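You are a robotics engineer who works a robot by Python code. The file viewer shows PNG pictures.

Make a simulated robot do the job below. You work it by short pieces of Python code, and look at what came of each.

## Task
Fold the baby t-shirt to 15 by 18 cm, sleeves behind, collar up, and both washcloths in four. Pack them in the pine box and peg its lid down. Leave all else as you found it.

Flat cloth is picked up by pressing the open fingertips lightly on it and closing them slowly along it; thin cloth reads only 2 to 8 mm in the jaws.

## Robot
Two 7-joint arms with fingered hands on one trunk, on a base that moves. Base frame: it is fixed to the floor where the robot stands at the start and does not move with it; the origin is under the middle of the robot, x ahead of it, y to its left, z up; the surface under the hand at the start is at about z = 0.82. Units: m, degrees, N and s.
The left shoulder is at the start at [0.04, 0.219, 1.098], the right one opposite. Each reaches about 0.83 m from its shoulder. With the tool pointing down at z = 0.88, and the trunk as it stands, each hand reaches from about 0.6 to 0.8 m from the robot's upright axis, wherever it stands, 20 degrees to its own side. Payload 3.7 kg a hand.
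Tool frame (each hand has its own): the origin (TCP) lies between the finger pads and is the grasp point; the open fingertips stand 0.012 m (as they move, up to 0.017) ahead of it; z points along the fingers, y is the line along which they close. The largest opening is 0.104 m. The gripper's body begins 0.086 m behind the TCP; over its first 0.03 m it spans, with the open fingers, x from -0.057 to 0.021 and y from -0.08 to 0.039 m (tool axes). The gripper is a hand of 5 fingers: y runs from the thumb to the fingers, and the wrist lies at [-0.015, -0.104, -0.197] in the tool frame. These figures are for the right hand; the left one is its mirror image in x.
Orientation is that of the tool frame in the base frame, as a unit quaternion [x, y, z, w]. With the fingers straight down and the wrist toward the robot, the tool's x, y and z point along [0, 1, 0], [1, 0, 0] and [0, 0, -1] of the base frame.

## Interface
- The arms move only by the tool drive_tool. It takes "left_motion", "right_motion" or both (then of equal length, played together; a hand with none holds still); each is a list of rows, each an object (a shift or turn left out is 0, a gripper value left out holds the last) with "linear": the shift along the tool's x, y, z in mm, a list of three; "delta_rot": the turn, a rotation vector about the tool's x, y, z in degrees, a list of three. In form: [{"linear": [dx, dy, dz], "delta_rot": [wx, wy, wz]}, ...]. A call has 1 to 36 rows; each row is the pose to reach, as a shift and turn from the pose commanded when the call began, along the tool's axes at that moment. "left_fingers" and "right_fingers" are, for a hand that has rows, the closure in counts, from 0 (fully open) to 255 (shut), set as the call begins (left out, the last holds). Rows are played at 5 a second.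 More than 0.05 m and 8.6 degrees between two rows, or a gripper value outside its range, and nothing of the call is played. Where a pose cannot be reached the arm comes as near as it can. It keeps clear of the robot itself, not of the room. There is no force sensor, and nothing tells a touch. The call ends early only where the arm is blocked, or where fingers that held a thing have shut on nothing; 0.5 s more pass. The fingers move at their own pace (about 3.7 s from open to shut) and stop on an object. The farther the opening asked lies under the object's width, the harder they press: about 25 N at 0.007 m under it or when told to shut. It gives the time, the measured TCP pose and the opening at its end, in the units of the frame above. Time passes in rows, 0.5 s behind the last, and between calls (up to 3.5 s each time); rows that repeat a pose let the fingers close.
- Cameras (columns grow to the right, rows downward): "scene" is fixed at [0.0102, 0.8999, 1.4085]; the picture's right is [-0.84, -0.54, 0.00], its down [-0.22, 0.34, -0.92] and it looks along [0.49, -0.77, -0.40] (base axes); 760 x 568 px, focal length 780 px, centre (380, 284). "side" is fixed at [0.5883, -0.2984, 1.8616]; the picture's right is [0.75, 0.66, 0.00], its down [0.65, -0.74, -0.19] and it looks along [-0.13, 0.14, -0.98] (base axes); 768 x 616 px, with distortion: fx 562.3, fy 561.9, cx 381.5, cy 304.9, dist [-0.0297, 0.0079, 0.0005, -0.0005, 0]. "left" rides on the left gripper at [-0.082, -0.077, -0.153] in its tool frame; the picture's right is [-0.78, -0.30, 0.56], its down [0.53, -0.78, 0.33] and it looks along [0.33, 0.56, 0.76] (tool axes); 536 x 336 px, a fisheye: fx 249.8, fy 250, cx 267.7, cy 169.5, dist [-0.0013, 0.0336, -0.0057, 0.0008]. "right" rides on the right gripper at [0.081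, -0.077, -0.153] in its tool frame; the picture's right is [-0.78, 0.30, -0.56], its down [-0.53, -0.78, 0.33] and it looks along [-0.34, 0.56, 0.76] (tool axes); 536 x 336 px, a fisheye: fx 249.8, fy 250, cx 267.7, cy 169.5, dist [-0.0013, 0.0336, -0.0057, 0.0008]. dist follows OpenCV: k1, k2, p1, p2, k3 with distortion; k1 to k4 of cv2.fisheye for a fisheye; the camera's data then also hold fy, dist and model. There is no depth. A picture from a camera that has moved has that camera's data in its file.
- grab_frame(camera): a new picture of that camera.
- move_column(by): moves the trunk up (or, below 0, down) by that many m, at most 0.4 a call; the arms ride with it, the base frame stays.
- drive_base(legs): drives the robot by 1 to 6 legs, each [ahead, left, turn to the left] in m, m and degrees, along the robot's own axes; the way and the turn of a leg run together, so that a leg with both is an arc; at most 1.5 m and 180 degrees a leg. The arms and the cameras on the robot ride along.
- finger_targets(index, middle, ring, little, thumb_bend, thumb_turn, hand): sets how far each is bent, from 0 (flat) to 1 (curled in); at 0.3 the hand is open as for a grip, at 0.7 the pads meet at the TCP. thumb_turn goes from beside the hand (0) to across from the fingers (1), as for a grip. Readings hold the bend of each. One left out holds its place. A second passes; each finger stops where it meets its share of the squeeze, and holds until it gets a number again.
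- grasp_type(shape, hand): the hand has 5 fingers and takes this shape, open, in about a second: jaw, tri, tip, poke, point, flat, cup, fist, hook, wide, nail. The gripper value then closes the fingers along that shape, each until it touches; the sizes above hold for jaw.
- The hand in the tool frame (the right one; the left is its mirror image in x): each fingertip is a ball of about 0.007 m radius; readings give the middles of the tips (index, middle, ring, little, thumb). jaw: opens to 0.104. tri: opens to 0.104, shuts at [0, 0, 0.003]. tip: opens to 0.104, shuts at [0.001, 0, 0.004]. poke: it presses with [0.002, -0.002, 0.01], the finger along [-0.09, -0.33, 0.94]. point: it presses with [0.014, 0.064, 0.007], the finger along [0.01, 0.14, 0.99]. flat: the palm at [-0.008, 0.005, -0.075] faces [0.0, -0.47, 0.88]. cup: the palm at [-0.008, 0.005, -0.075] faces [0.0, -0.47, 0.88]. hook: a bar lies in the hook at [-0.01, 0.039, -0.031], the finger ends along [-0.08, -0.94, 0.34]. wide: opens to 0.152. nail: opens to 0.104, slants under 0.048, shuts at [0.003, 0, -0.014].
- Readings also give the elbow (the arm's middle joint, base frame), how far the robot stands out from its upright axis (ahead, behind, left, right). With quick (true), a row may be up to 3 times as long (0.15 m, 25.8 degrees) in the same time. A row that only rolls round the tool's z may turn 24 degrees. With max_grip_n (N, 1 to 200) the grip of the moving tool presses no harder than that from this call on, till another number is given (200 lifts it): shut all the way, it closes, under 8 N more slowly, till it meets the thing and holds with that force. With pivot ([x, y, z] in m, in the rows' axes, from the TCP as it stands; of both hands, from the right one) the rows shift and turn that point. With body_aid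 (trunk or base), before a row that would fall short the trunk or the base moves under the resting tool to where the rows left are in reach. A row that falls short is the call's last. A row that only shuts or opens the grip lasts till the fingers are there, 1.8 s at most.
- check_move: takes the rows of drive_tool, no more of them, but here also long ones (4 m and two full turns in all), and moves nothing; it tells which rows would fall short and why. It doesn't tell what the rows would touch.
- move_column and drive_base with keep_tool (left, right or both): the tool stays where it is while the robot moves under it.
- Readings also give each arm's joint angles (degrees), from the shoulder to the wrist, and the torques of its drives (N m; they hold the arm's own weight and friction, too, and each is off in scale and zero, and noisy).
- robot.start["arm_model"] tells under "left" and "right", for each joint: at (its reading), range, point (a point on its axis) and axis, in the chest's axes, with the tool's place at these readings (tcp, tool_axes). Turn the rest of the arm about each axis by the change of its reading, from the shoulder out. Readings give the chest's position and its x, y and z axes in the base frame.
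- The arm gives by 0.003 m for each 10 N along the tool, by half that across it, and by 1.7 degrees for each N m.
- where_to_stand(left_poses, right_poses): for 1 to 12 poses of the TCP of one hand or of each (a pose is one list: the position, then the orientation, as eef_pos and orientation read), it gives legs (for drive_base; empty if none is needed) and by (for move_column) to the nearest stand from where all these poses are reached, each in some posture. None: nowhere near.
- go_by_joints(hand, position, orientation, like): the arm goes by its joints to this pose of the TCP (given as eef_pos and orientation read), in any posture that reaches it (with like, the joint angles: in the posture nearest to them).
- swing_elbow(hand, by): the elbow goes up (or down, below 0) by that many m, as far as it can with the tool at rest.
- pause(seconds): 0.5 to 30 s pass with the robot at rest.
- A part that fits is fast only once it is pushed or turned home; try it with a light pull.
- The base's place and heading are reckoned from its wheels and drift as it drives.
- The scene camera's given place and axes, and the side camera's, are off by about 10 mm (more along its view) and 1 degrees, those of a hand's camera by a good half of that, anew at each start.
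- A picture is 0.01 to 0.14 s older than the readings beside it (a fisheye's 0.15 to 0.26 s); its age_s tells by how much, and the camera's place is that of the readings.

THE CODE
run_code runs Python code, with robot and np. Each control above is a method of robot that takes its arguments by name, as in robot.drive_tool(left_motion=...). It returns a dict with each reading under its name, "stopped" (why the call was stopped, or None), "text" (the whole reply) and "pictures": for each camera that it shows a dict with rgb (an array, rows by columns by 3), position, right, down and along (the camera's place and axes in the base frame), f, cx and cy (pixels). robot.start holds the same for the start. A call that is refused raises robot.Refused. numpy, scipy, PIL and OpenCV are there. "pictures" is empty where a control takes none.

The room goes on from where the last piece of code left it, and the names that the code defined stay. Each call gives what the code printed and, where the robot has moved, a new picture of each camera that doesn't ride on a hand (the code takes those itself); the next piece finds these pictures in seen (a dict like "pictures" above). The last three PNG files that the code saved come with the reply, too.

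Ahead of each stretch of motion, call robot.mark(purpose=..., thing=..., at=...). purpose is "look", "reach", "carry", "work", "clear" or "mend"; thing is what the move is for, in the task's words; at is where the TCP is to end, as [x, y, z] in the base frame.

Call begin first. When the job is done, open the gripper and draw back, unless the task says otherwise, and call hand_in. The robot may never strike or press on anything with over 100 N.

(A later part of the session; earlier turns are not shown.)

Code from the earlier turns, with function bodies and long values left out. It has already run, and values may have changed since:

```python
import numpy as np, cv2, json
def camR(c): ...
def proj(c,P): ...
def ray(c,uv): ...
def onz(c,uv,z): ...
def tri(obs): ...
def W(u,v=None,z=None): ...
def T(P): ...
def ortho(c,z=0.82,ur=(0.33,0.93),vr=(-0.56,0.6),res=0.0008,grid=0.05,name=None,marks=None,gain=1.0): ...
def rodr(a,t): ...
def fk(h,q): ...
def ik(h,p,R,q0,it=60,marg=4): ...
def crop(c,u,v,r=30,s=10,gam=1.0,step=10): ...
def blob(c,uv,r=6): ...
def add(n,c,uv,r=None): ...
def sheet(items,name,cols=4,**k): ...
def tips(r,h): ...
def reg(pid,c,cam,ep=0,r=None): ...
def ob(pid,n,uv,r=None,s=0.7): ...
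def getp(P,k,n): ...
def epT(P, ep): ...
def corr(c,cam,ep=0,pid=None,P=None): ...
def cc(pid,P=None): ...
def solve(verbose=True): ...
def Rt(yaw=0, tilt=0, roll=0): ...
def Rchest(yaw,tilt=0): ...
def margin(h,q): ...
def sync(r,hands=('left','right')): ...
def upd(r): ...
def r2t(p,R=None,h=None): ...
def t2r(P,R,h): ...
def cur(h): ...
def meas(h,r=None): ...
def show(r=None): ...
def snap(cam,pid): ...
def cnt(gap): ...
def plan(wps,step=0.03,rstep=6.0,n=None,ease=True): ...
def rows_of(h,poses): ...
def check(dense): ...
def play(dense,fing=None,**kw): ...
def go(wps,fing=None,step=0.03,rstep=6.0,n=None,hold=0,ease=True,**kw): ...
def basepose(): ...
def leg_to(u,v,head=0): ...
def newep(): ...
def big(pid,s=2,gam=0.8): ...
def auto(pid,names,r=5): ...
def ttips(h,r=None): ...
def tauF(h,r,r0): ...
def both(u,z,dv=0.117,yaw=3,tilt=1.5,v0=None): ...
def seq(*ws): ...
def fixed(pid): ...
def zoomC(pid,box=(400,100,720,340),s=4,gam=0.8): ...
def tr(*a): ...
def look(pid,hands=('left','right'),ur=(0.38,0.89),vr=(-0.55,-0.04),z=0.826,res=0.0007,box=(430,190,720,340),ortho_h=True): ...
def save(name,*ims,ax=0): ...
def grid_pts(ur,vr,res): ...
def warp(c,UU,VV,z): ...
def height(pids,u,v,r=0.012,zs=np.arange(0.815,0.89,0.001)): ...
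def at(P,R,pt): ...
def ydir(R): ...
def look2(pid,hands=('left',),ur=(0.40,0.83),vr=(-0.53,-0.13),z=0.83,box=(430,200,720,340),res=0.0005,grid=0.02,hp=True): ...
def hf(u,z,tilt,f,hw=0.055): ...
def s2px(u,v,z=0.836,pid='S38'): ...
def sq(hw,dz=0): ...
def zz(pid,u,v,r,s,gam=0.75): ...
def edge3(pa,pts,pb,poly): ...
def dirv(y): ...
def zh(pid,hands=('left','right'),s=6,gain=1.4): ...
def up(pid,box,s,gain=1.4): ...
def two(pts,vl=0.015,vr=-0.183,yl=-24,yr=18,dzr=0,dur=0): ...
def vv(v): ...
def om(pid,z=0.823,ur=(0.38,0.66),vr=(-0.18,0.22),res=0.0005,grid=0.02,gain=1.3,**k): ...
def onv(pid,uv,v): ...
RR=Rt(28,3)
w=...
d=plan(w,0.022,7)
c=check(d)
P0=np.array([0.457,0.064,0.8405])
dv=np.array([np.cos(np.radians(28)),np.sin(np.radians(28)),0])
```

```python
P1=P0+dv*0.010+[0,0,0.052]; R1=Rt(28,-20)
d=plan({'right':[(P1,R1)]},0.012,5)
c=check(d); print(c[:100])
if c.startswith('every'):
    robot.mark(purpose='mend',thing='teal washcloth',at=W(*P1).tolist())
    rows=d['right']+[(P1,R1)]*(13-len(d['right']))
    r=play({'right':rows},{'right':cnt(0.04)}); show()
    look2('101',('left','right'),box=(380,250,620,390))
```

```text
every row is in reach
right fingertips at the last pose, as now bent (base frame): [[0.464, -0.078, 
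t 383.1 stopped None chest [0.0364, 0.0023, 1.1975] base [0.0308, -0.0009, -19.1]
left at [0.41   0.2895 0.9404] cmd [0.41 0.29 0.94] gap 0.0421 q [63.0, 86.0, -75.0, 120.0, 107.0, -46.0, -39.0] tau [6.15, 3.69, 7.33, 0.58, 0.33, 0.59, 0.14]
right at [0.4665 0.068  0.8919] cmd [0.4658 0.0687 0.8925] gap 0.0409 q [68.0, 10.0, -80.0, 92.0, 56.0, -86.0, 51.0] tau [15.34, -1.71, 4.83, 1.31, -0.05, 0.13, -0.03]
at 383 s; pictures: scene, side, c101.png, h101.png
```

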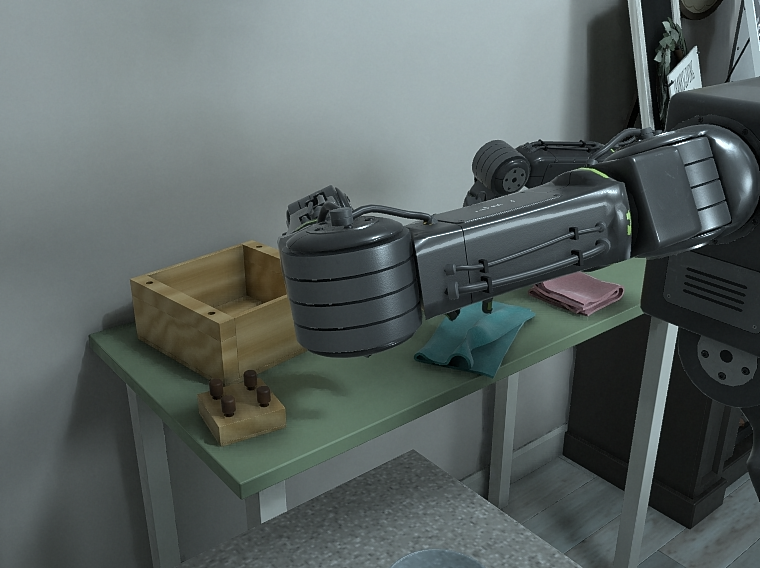

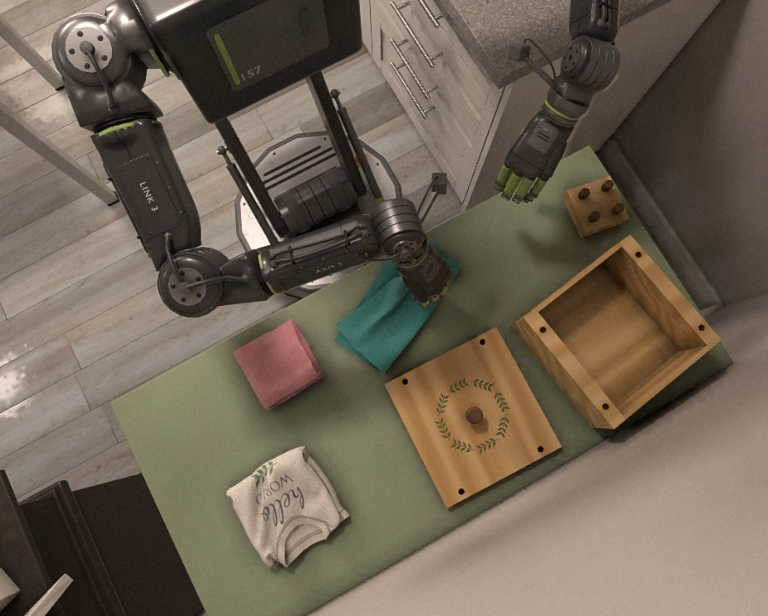

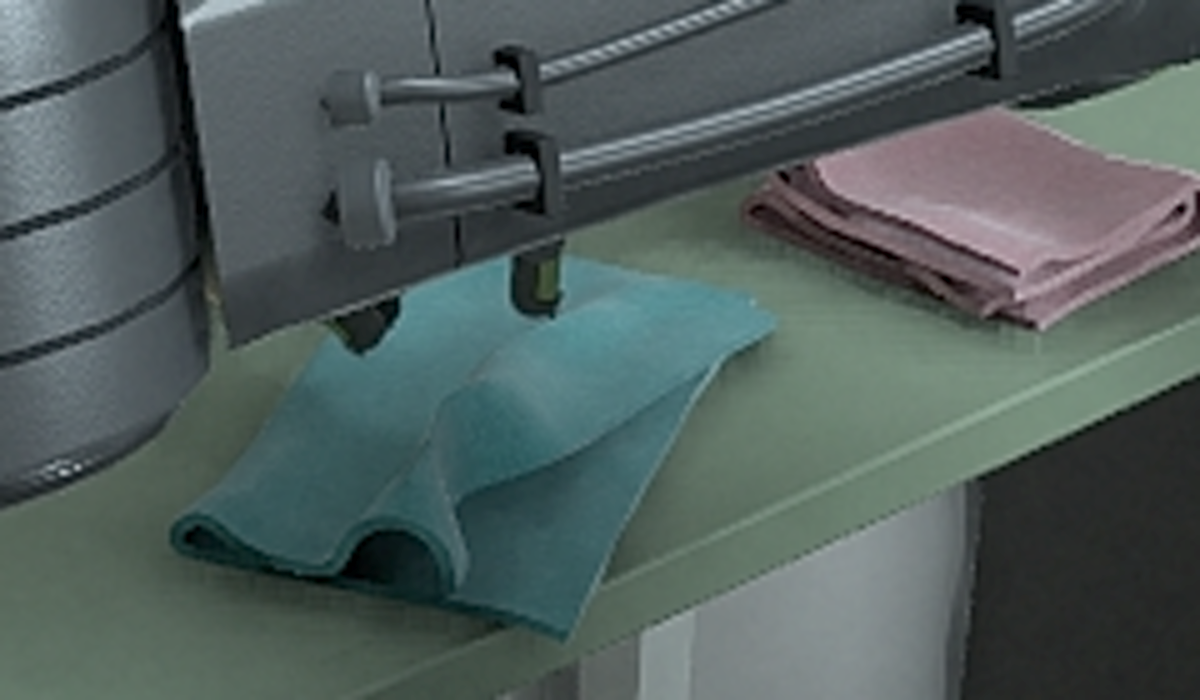

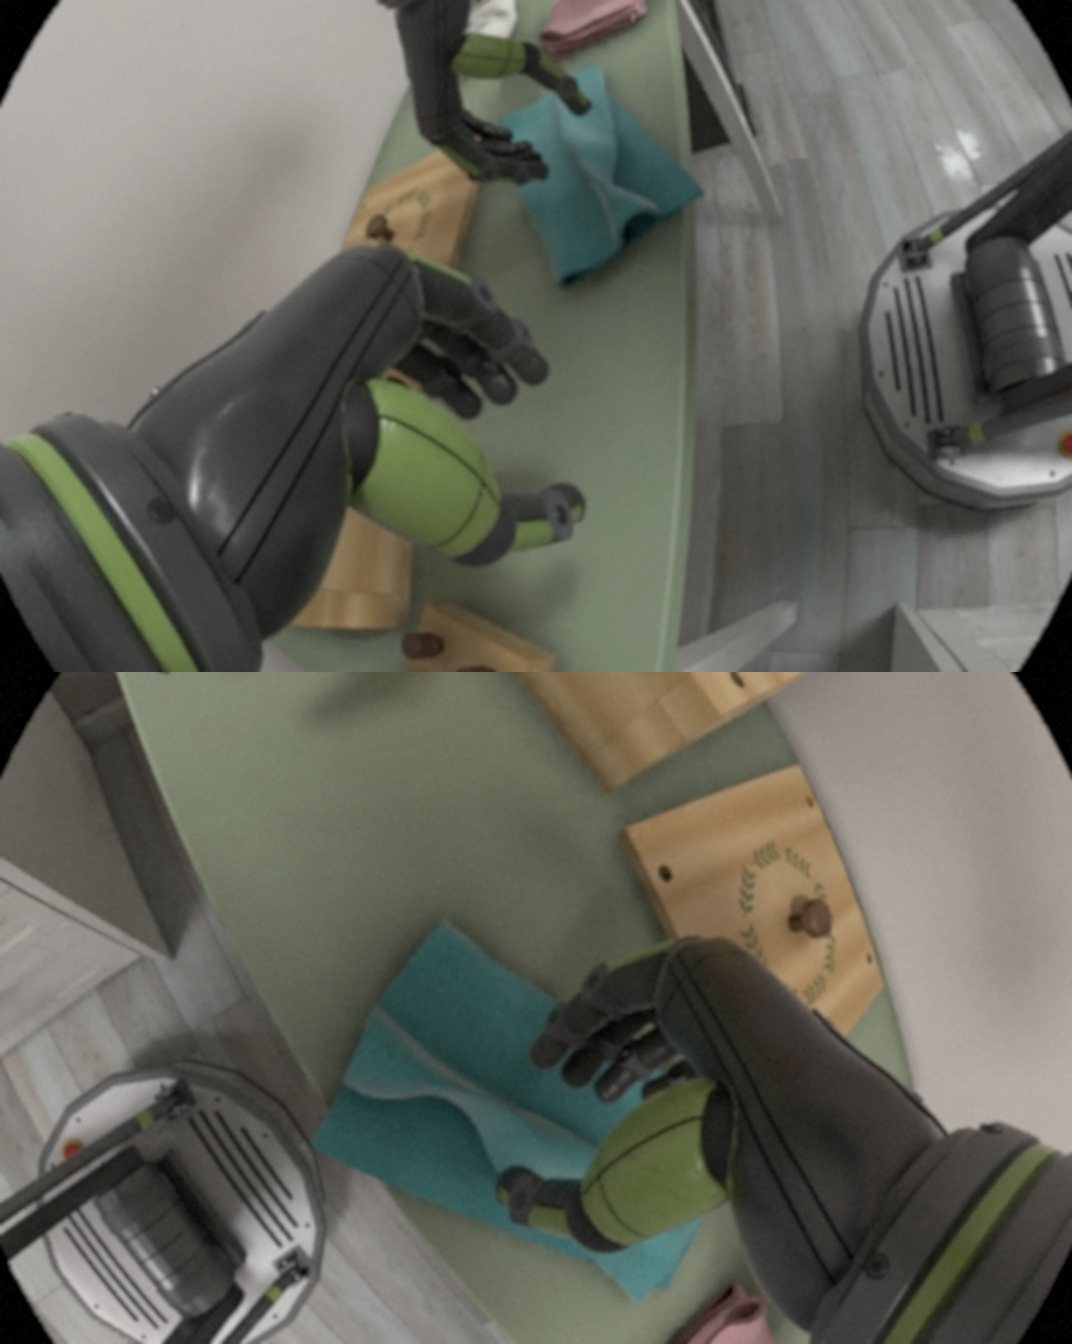

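```python
save('a.png',up('C101',(405,300,525,385),9))
save('b.png',up('L101',(260,60,370,160),7),up('R101',(145,115,265,245),6),ax=1)
save('c.png',om('S101',z=0.83,ur=(0.36,0.62),vr=(-0.16,0.18),res=0.0004),om('R101',z=0.83,ur=(0.36,0.62),vr=(-0.16,0.18),res=0.0004),ax=0)
```

```text
at 383 s; pictures: a.png, b.png, c.png
```

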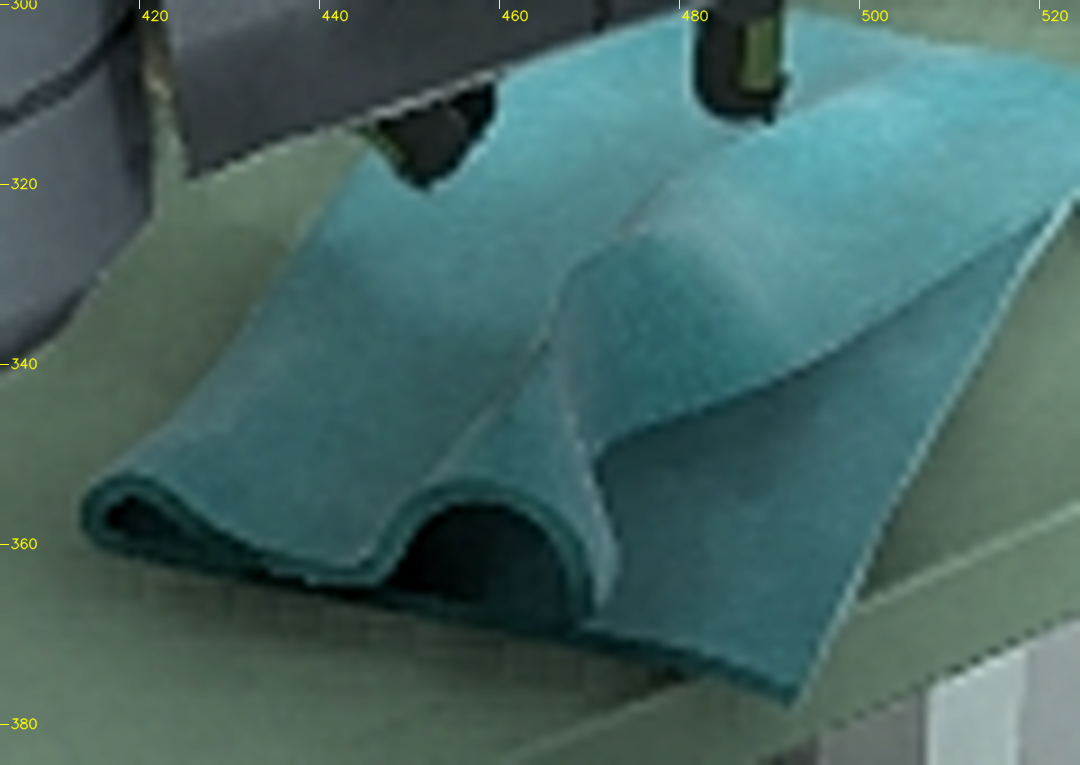

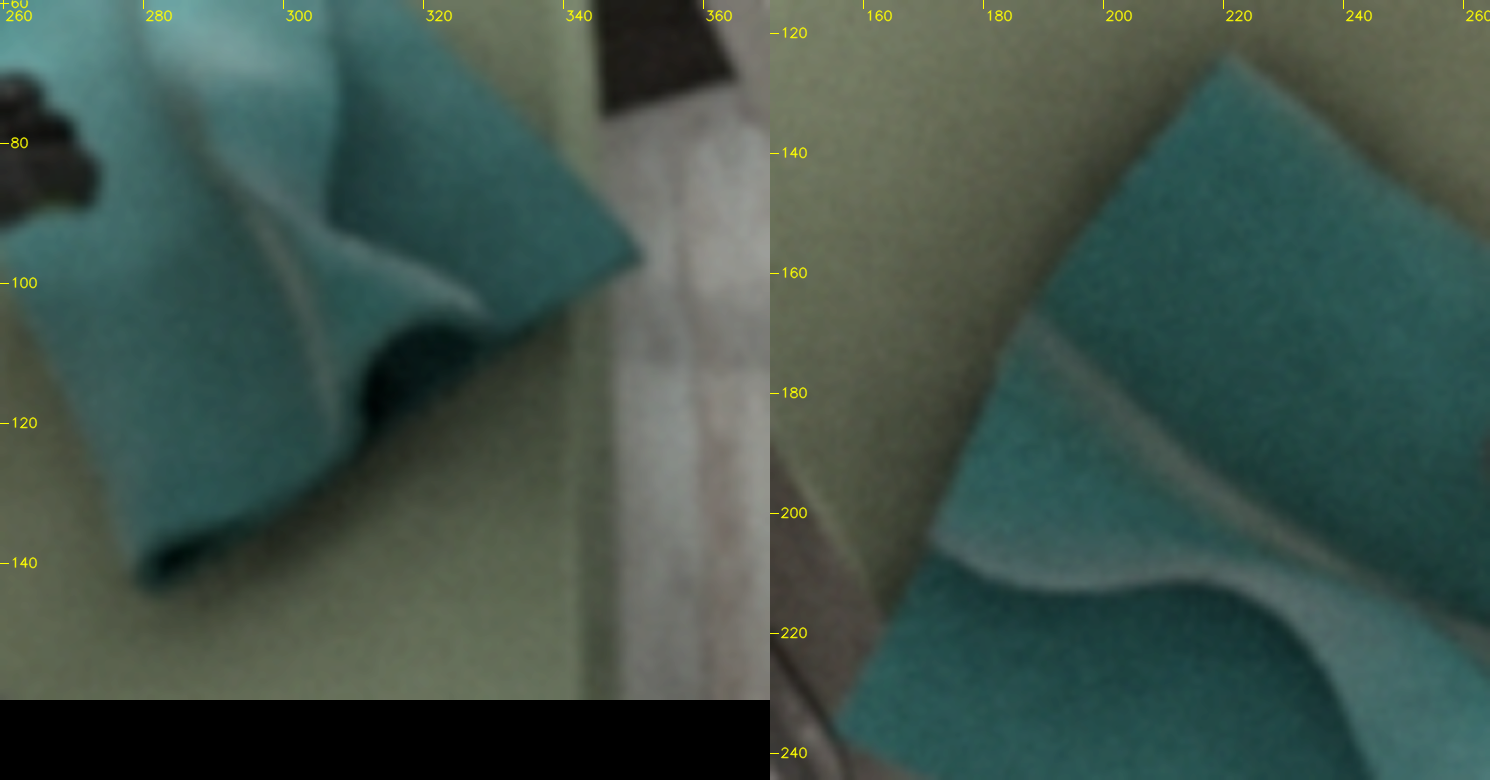

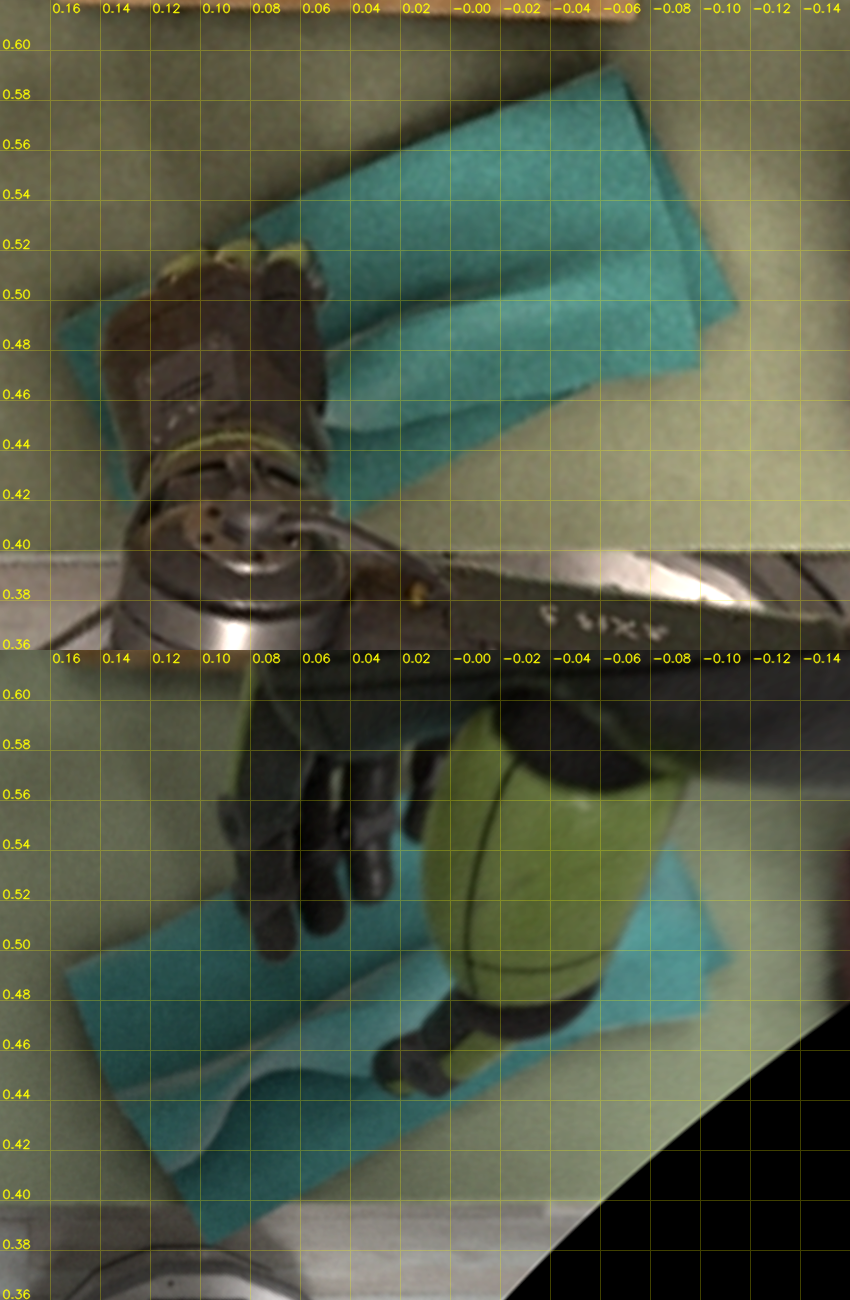

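```python
print('top');tr(('C101',(457.5,354)),('L101',(320,104.5)),('R101',(178,187)))
print('nearfoot');tr(('C101',(469,368.5)),('L101',(330,108)),('R101',(173,204)))
print('farfoot');tr(('C101',(446,364)),('L101',(310,125)),('R101',(190,163)))
print('lower corner');tr(('C101',(493,377.5)),('L101',(351.5,96.5)),('R101',(156,235)))
print('loop');tr(('C101',(414,356)),('L101',(279.5,142)),('R101',(221,123)))
print('apex of cone');tr(('C101',(467,331)),('L101',(289,82)),('R101',(240,210)))
for t in (30,35,40):
    Rr=Rt(-62,t); P=np.array([0.425,0.115,0.85])
    d=plan({'left':[((0.41,0.17,0.87),Rr),(P,Rr)]},0.03,7)
    print(t,check(d)[:400])
```

```text
top
[0.4222 0.1245 0.8519] [[3.5, -0.9], [-2.7, 3.7], [-1.4, 0.7]]
nearfoot
[0.4136 0.1124 0.8278] [[1.3, -1.3], [0.8, 1.7], [0.9, -0.7]]
farfoot
[0.4443 0.1342 0.8291] [[-0.6, -1.1], [0.0, 1.5], [-0.5, 2.8]]
lower corner
[0.3828 0.0949 0.8205] [[0.4, -1.6], [1.2, 1.7], [1.0, 0.3]]
loop
[0.4918 0.1536 0.8297] [[0.7, -1.5], [0.5, 2.1], [0.4, 1.1]]
apex of cone
[0.4568 0.0805 0.8659] [[-0.6, -3.2], [3.5, 2.4], [1.8, 0.9]]
30 every row is in reach
left fingertips at the last pose, as now bent (base frame): [[0.433, -0.056, 0.862], [0.45, -0.053, 0.863], [0.467, -0.049, 0.866], [0.481, -0.042, 0.877], [0.431, -0.006, 0.835]]
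35 every row is in reach
left fingertips at the last pose, as now bent (base frame): [[0.433, -0.055, 0.865], [0.45, -0.052, 0.865], [0.466, -0.048, 0.868], [0.48, -0.04, 0.879], [0.432, -0.007, 0.833]]
40 every row is in reach
left fingertips at the last pose, as now bent (base frame): [[0.433, -0.054, 0.867], [0.45, -0.05, 0.868], [0.466, -0.046, 0.87], [0.48, -0.037, 0.88], [0.432, -0.009, 0.831]]
at 383 s; pictures: scene, side
```

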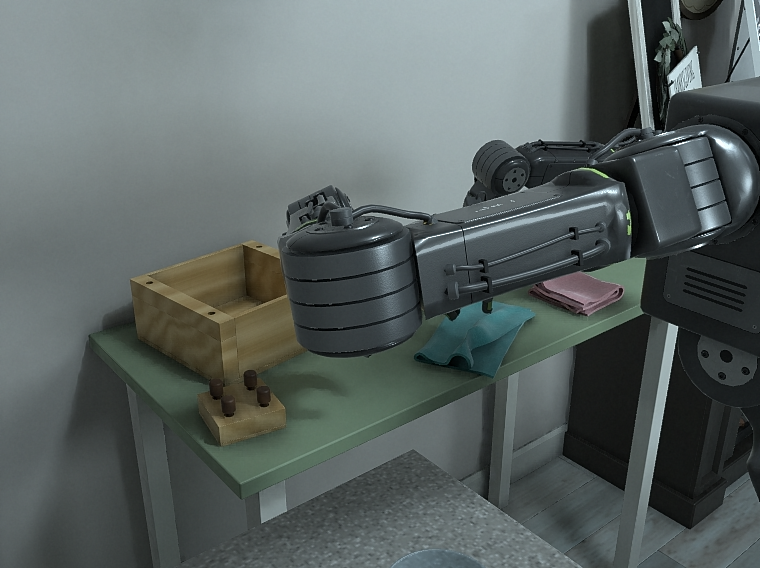

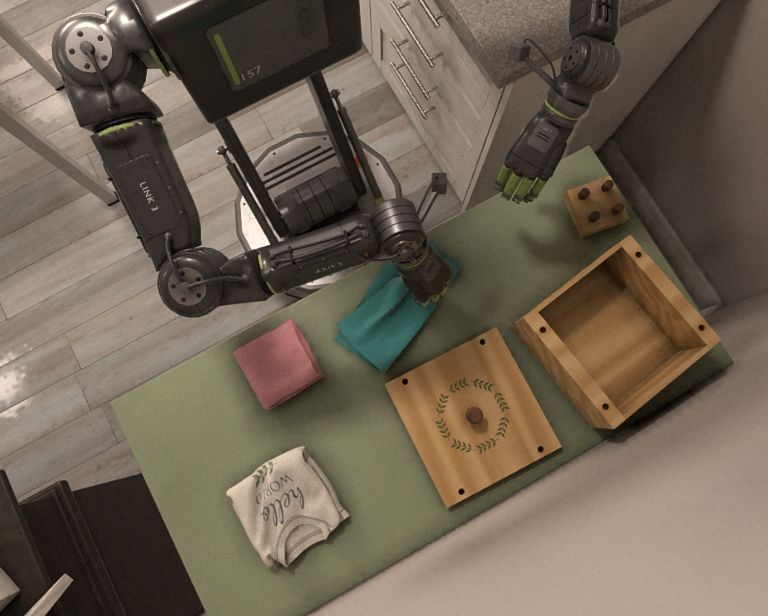

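```python
RE=Rt(-58,40); de=np.array([np.cos(np.radians(-58)),np.sin(np.radians(-58)),0])
th41=np.array([0,-0.028,0.003])
M=np.array([0.4275,0.123,0.8365])
w={'left':[at(M-de*0.10+[0,0,0.045],Rt(-60,24),th41),at(M-de*0.045+[0,0,0.010],Rt(-58,38),th41),at(M-de*0.02,RE,th41)],
   'right':[((0.49,0.01,0.915),Rt(28,-10)),((0.52,-0.07,0.93),Rt(28,0)),((0.53,-0.11,0.93),Rt(30,3))]}
d=plan(w,0.02,6)
c=check(d); print(c[:100],len(d['left']))
if c.startswith('every'):
    robot.mark(purpose='mend',thing='teal washcloth',at=W(*w['left'][-1][0]).tolist())
    r=play(d); show()
    print(ttips('left'))
    look2('102',('left','right'),box=(380,250,620,390))
```

```text
every row is in reach
left fingertips at the last pose, as now bent (base frame): [[0.439, -0.046, 0 15
t 386.7 stopped None chest [0.0354, 0.0005, 1.1973] base [0.0307, -0.0009, -19.1]
left at [0.4271 0.1219 0.8572] cmd [0.4272 0.1234 0.8568] gap 0.0421 q [11.0, 59.0, -47.0, 114.0, 138.0, -12.0, -94.0] tau [5.95, 6.29, 5.82, 4.63, 0.16, -0.04, 0.17]
right at [ 0.5309 -0.1114  0.9299] cmd [ 0.53 -0.11  0.93] gap 0.0409 q [65.0, 48.0, -74.0, 113.0, 50.0, -60.0, 38.0] tau [13.54, 1.08, 5.25, 0.65, -0.24, 0.44, 0.0]
[[0.4347 0.098  0.8725]
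 [0.4487 0.1077 0.8723]
 [0.4624 0.1176 0.8756]
 [0.4718 0.1308 0.8852]
 [0.4159 0.1401 0.8364]]
at 387 s; pictures: scene, side, c102.png, h102.png
```

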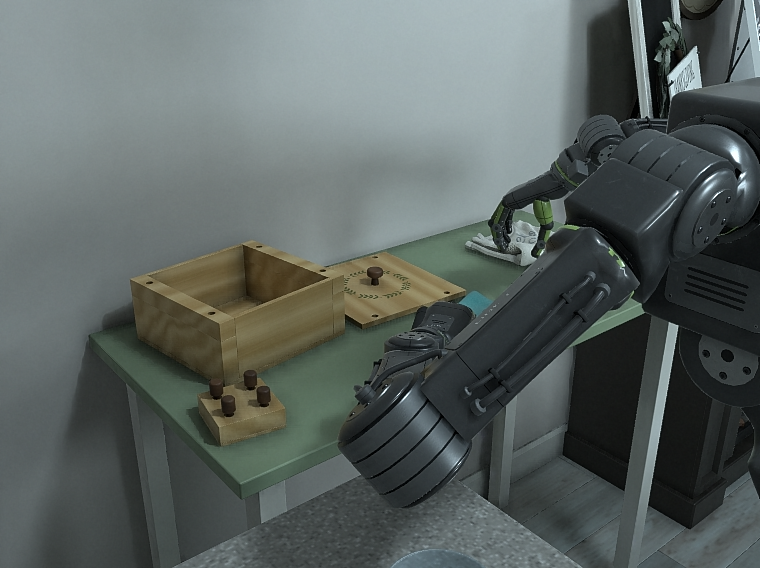

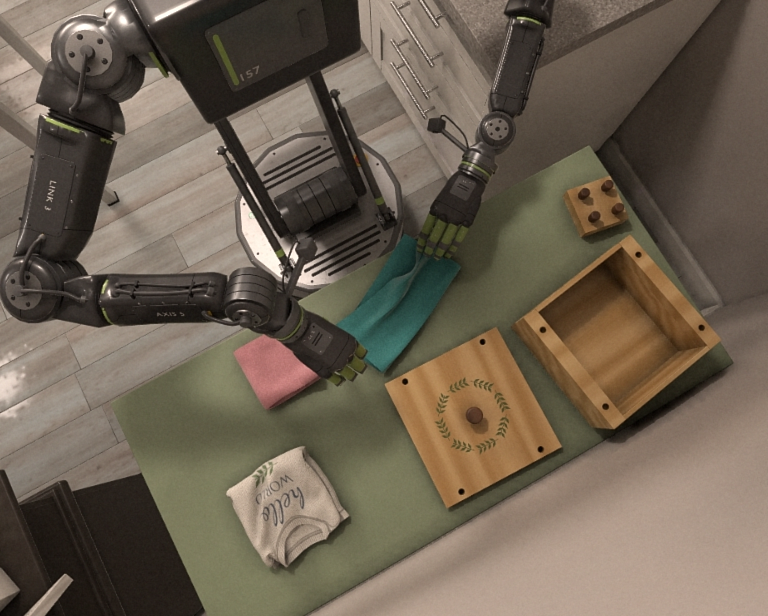

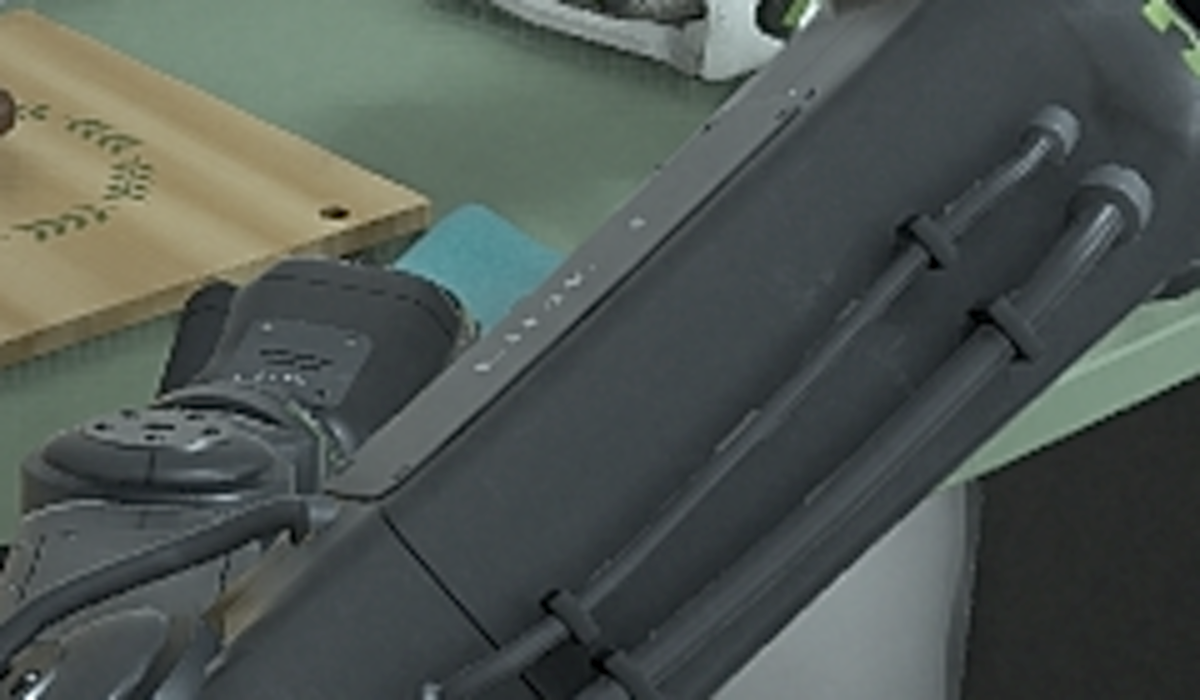

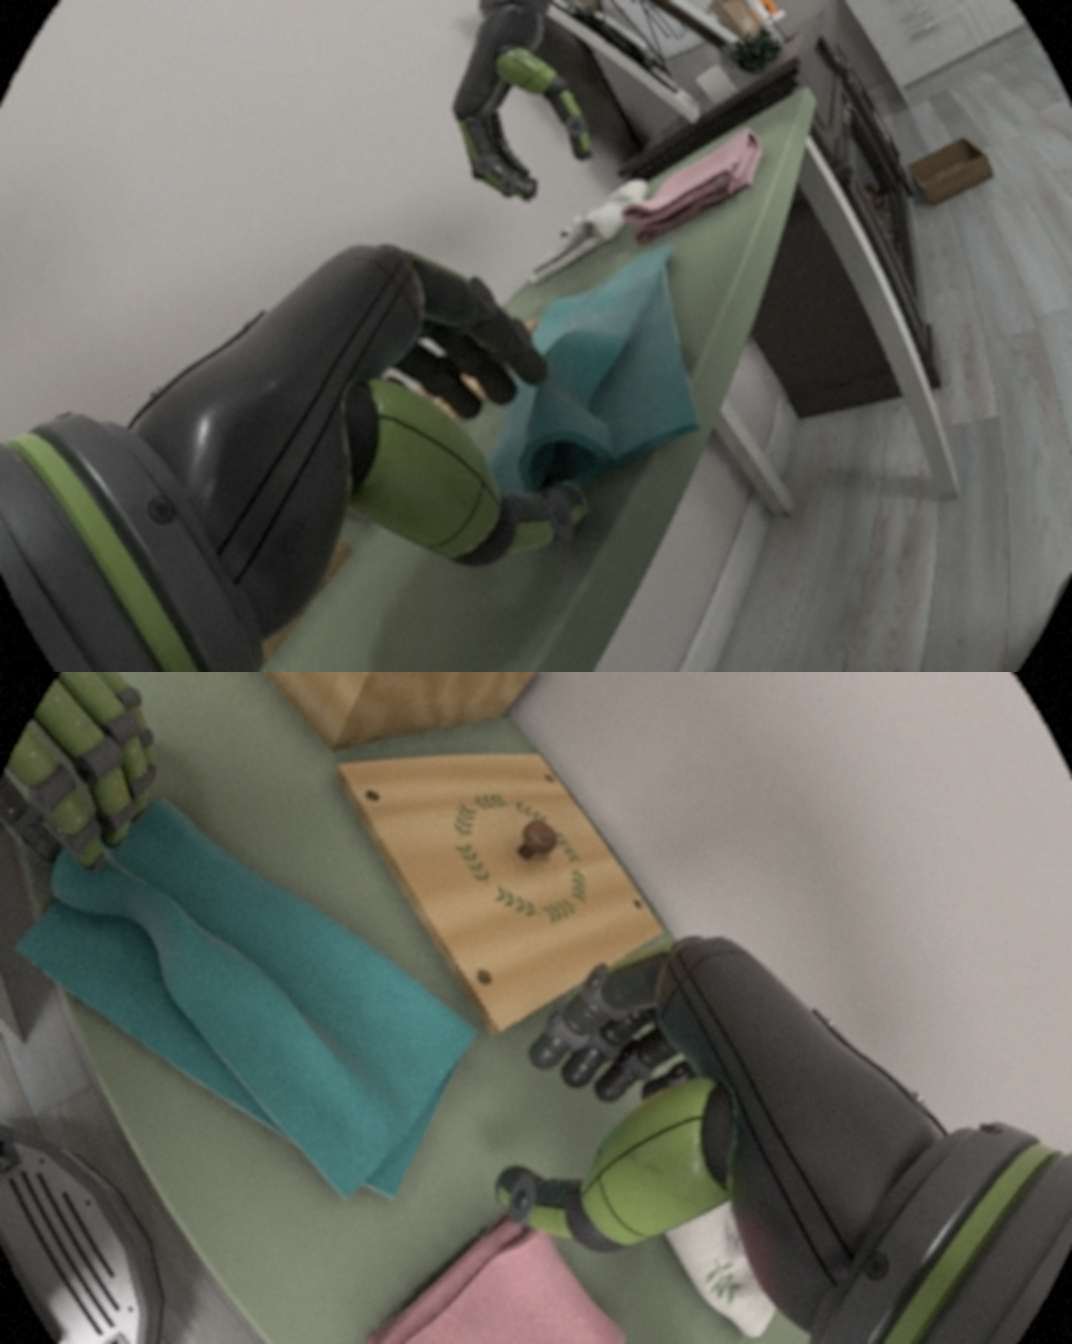

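```python
print([k for k in r.keys() if k not in ('text','pictures')])
for k in r:
    if 'elbow' in k: print(k,r[k])
print(r['text'][:1500])
save('a.png',up('L102',(230,170,370,290),8,1.5))
```

```text
['stopped', 't', 'left_eef_pos', 'left_orientation', 'left_finger_gap', 'left_shape', 'left_bend', 'left_fingertips', 'left_joint angles', 'left_joint torques', 'left_elbow', 'right_eef_pos', 'right_orientation', 'right_finger_gap', 'right_shape', 'right_bend', 'right_fingertips', 'right_joint angles', 'right_joint torques', 'right_elbow', "left joints allow a turn about the tool's z of", "right joints allow a turn about the tool's z of", 'trunk travel left (down, up)', 'robot x, y, heading', 'stands out', 'chest position', 'chest axes']
left_elbow [0.2722, 0.43, 1.0271]
right_elbow [0.1252, -0.497, 1.106]
t: 386.7
left_eef_pos: [0.4396, -0.0223, 0.8585]
left_orientation: [0.934, 0.105, 0.039, 0.338]
left_finger_gap: 0.0421
left_shape: jaw
left_bend: [0.54, 0.54, 0.54, 0.54, 0.54, 1.0]
left_fingertips: [[-0.0061, 0.0285, 0.0038], [0.0109, 0.0277, 0.0034], [0.0278, 0.0289, 0.0001], [0.0427, 0.0302, -0.0113], [0.0, -0.0297, 0.0023]]
left_joint angles: [10.9, 58.9, -46.9, 114.0, 138.2, -12.3, -94.3]
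left_joint torques: [5.95, 6.29, 5.82, 4.63, 0.16, -0.04, 0.17]
left_elbow: [0.2722, 0.43, 1.0271]
right_eef_pos: [0.4632, -0.2755, 0.9277]
right_orientation: [0.637, 0.77, 0.02, 0.017]
right_finger_gap: 0.0409
right_shape: jaw
right_bend: [0.55, 0.55, 0.55, 0.55, 0.54, 1.0]
right_fingertips: [[0.0064, 0.0271, 0.0041], [-0.0102, 0.0271, 0.0045], [-0.0268, 0.027, -0.0002], [-0.0414, 0.0289, -0.0126], [-0.0002, -0.0286, 0.0025]]
right_joint angles: [64.8, 47.8, -73.6, 112.8, 50.3, -60.4, 37.7]
right_joint torques: [13.54, 1.08, 5.25, 0.65, -0.24, 0.44, 0.0]
right_elbow: [0.1252, -0.497, 1.106]
left joints allow a turn about the tool's z of: [260.0, -70.0]
right joints allow a turn about the tool's z of: [140.0, -190.0]
trunk travel left (down, up): [-0.435, 0.036]
robot x, y, heading: [0.0307, -0.0009, -19.1]
stands out: [0.56, 0.32, 0.56, 0.51]
chest position: [0.0354, 0.0005, 1.1973]
chest axes: [[0.9458, -0.3246, -0.0016], [0.3246, 0.9458, -0.0004], [0.0016, -0.0002, 1.0]]
at 387 s; pictures: a.png
```

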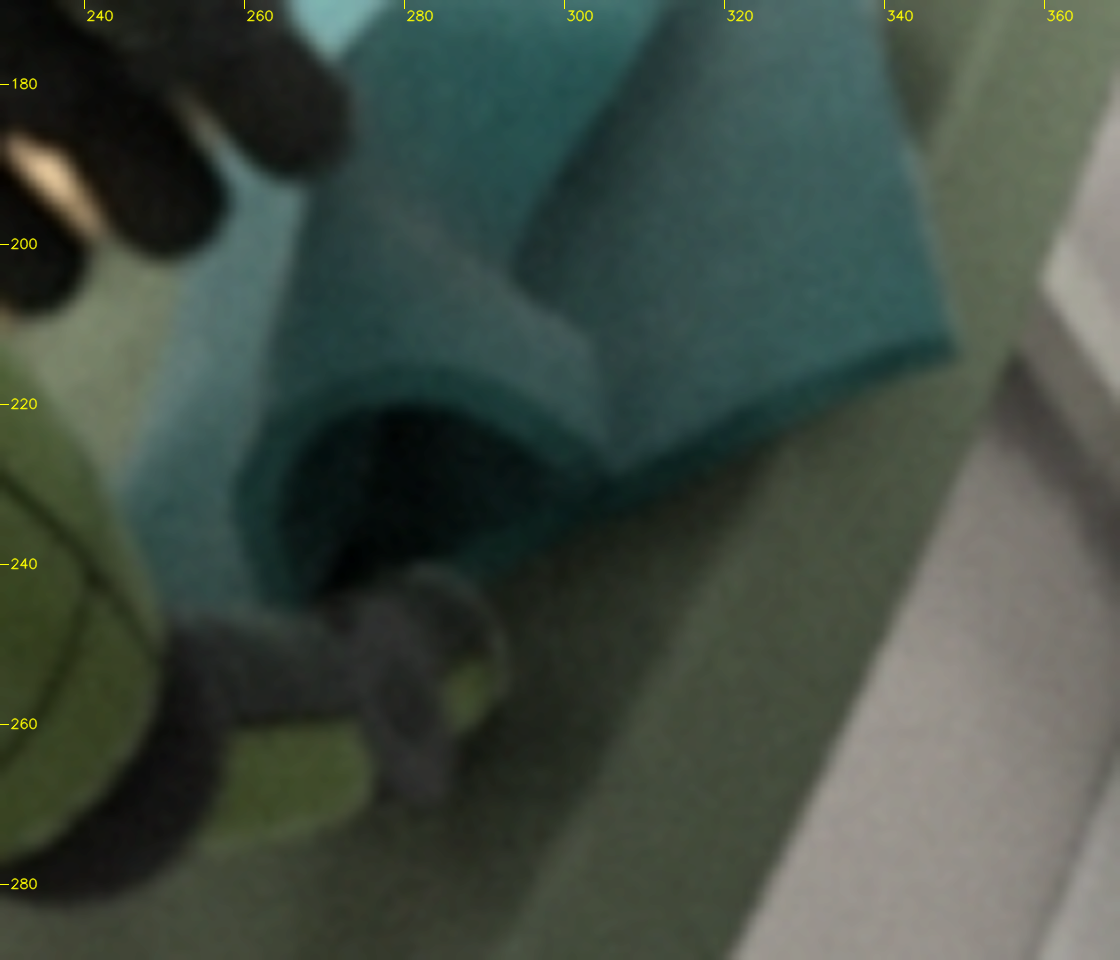

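```python
for z in (0.90,0.93,0.96,0.99):
    print(z,[np.round(T(onz(cc('C102'),p,z)),3).tolist() for p in [(432,549),(392,566),(480,566)]])
print(T(np.array(r['left_elbow'])))
print(np.round(T(onz(cc('C102'),(414,450),0.87)),3))
```

```text
0.9 [[0.109, 0.467, 0.9], [0.115, 0.508, 0.9], [0.067, 0.448, 0.9]]
0.93 [[0.085, 0.49, 0.93], [0.091, 0.529, 0.93], [0.045, 0.472, 0.93]]
0.96 [[0.061, 0.512, 0.96], [0.066, 0.549, 0.96], [0.024, 0.496, 0.96]]
0.99 [[0.037, 0.535, 0.99], [0.042, 0.569, 0.99], [0.002, 0.52, 0.99]]
[0.1122 0.4964 1.0271]
[0.265 0.352 0.87 ]
at 387 s; pictures: none, as the robot has not moved
```

```python
save('a.png',up('S102',(440,0,640,160),5),up('C102',(330,400,530,560),5),ax=0)
tr(('S102',(497.5,83)),('C102',(414,450)))
```

```text
[0.2294 0.3811 0.9022] [[1.1, 0.2], [2.0, 0.2]]
at 387 s; pictures: a.png
```

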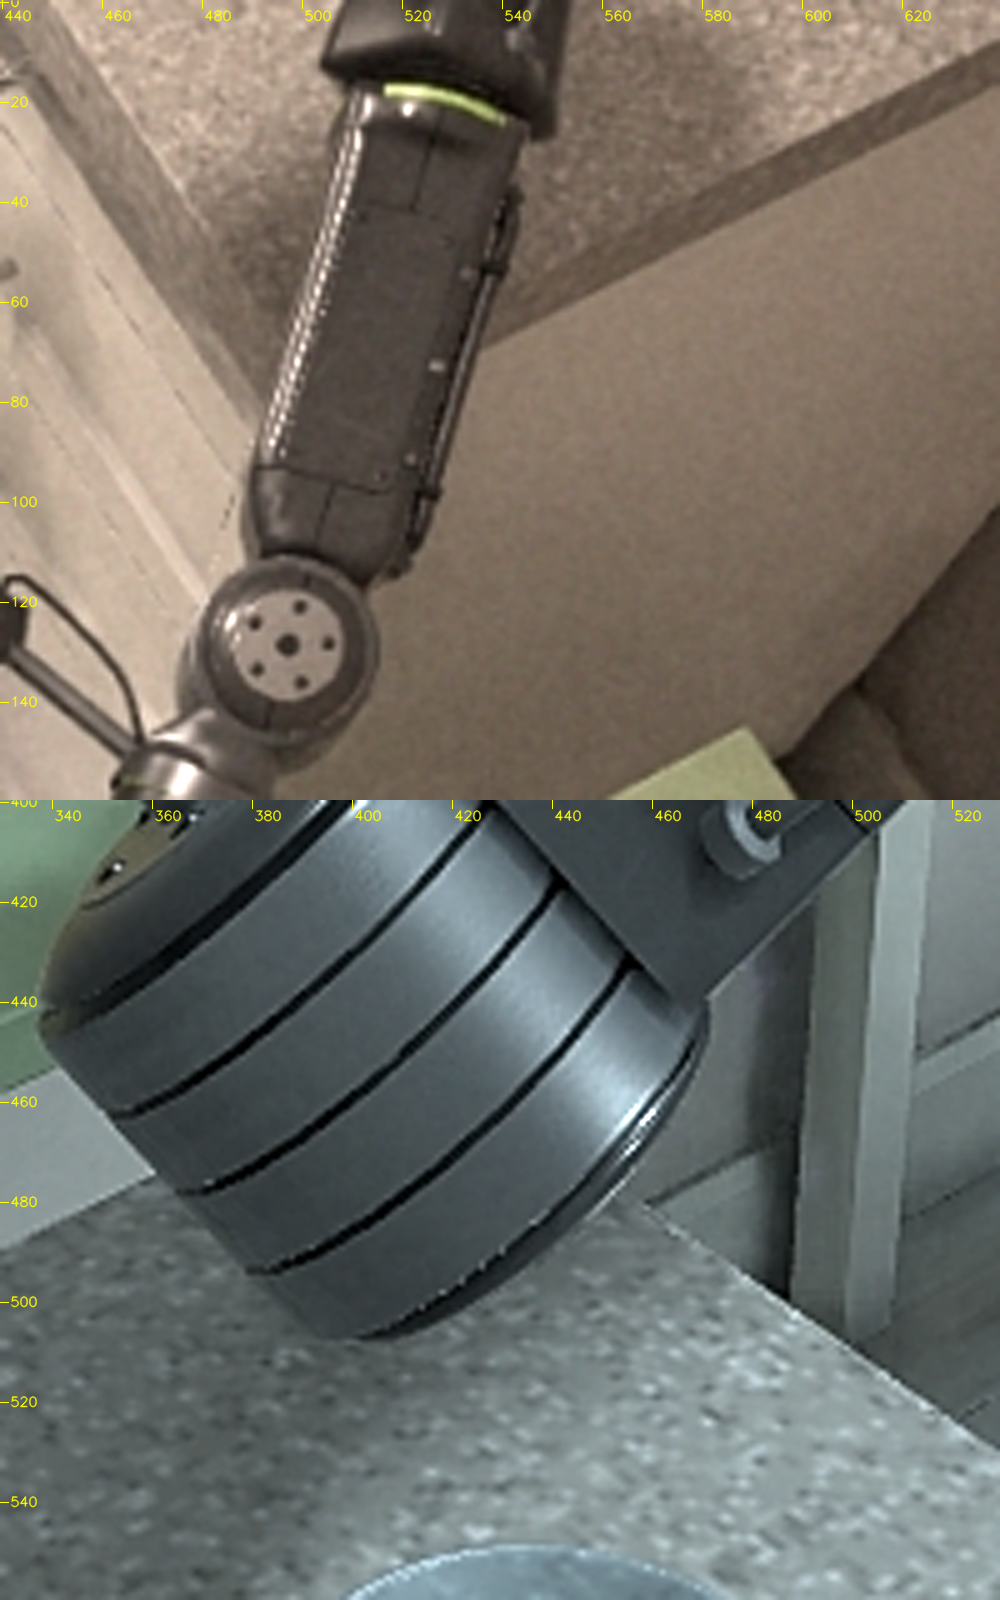

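```python
robot.mark(purpose='mend',thing='teal washcloth',at=W(*cur('left')[0]).tolist())
cl=cur('left')
r=upd(robot.swing_elbow(hand='left',by=0.08)); sync(r)
print(T(np.array(r['left_elbow']))); show()
Pin=at(M+de*0.004,RE,th41)
r=play(plan({'left':[Pin]},0.008,5)); show()
print(ttips('left'), T(np.array(r['left_elbow'])))
look2('103',('left','right'),box=(380,250,620,390))
save('a.png',up('L103',(220,150,380,290),7,1.5))
```

```text
[0.1224 0.5022 1.041 ]
t 387.5 stopped None chest [0.0356, 0.0004, 1.1981] base [0.0308, -0.0009, -19.1]
left at [0.4272 0.1224 0.8569] cmd [0.4272 0.1224 0.8569] gap 0.0421 q [16.0, 61.0, -54.0, 114.0, 156.0, -10.0, -110.0] tau [5.43, 5.9, 6.3, 4.37, 0.17, -0.42, 0.15]
right at [ 0.5315 -0.1121  0.9297] cmd [ 0.5315 -0.1121  0.9297] gap 0.0409 q [65.0, 48.0, -74.0, 113.0, 50.0, -60.0, 38.0] tau [12.65, 1.98, 5.16, 1.08, -0.23, 0.59, -0.04]
t 389.7 stopped None chest [0.0354, 0.0003, 1.1989] base [0.0308, -0.0009, -19.1]
left at [0.4397 0.1032 0.8578] cmd [0.44   0.1031 0.8568] gap 0.0421 q [19.0, 57.0, -56.0, 112.0, 146.0, -9.0, -101.0] tau [6.26, 5.31, 6.31, 4.1, 0.18, -0.31, 0.16]
right at [ 0.5312 -0.1123  0.9297] cmd [ 0.5315 -0.1121  0.9297] gap 0.0409 q [65.0, 48.0, -74.0, 113.0, 50.0, -60.0, 38.0] tau [13.67, 1.36, 5.31, 0.76, -0.18, 0.59, -0.04]
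[[0.4472 0.0794 0.8733]
 [0.4613 0.0891 0.873 ]
 [0.475  0.099  0.8763]
 [0.4844 0.1123 0.8857]
 [0.4285 0.1211 0.8368]] [0.1365 0.4902 1.028 ]
at 390 s; pictures: scene, side, c103.png, h103.png, a.png
```

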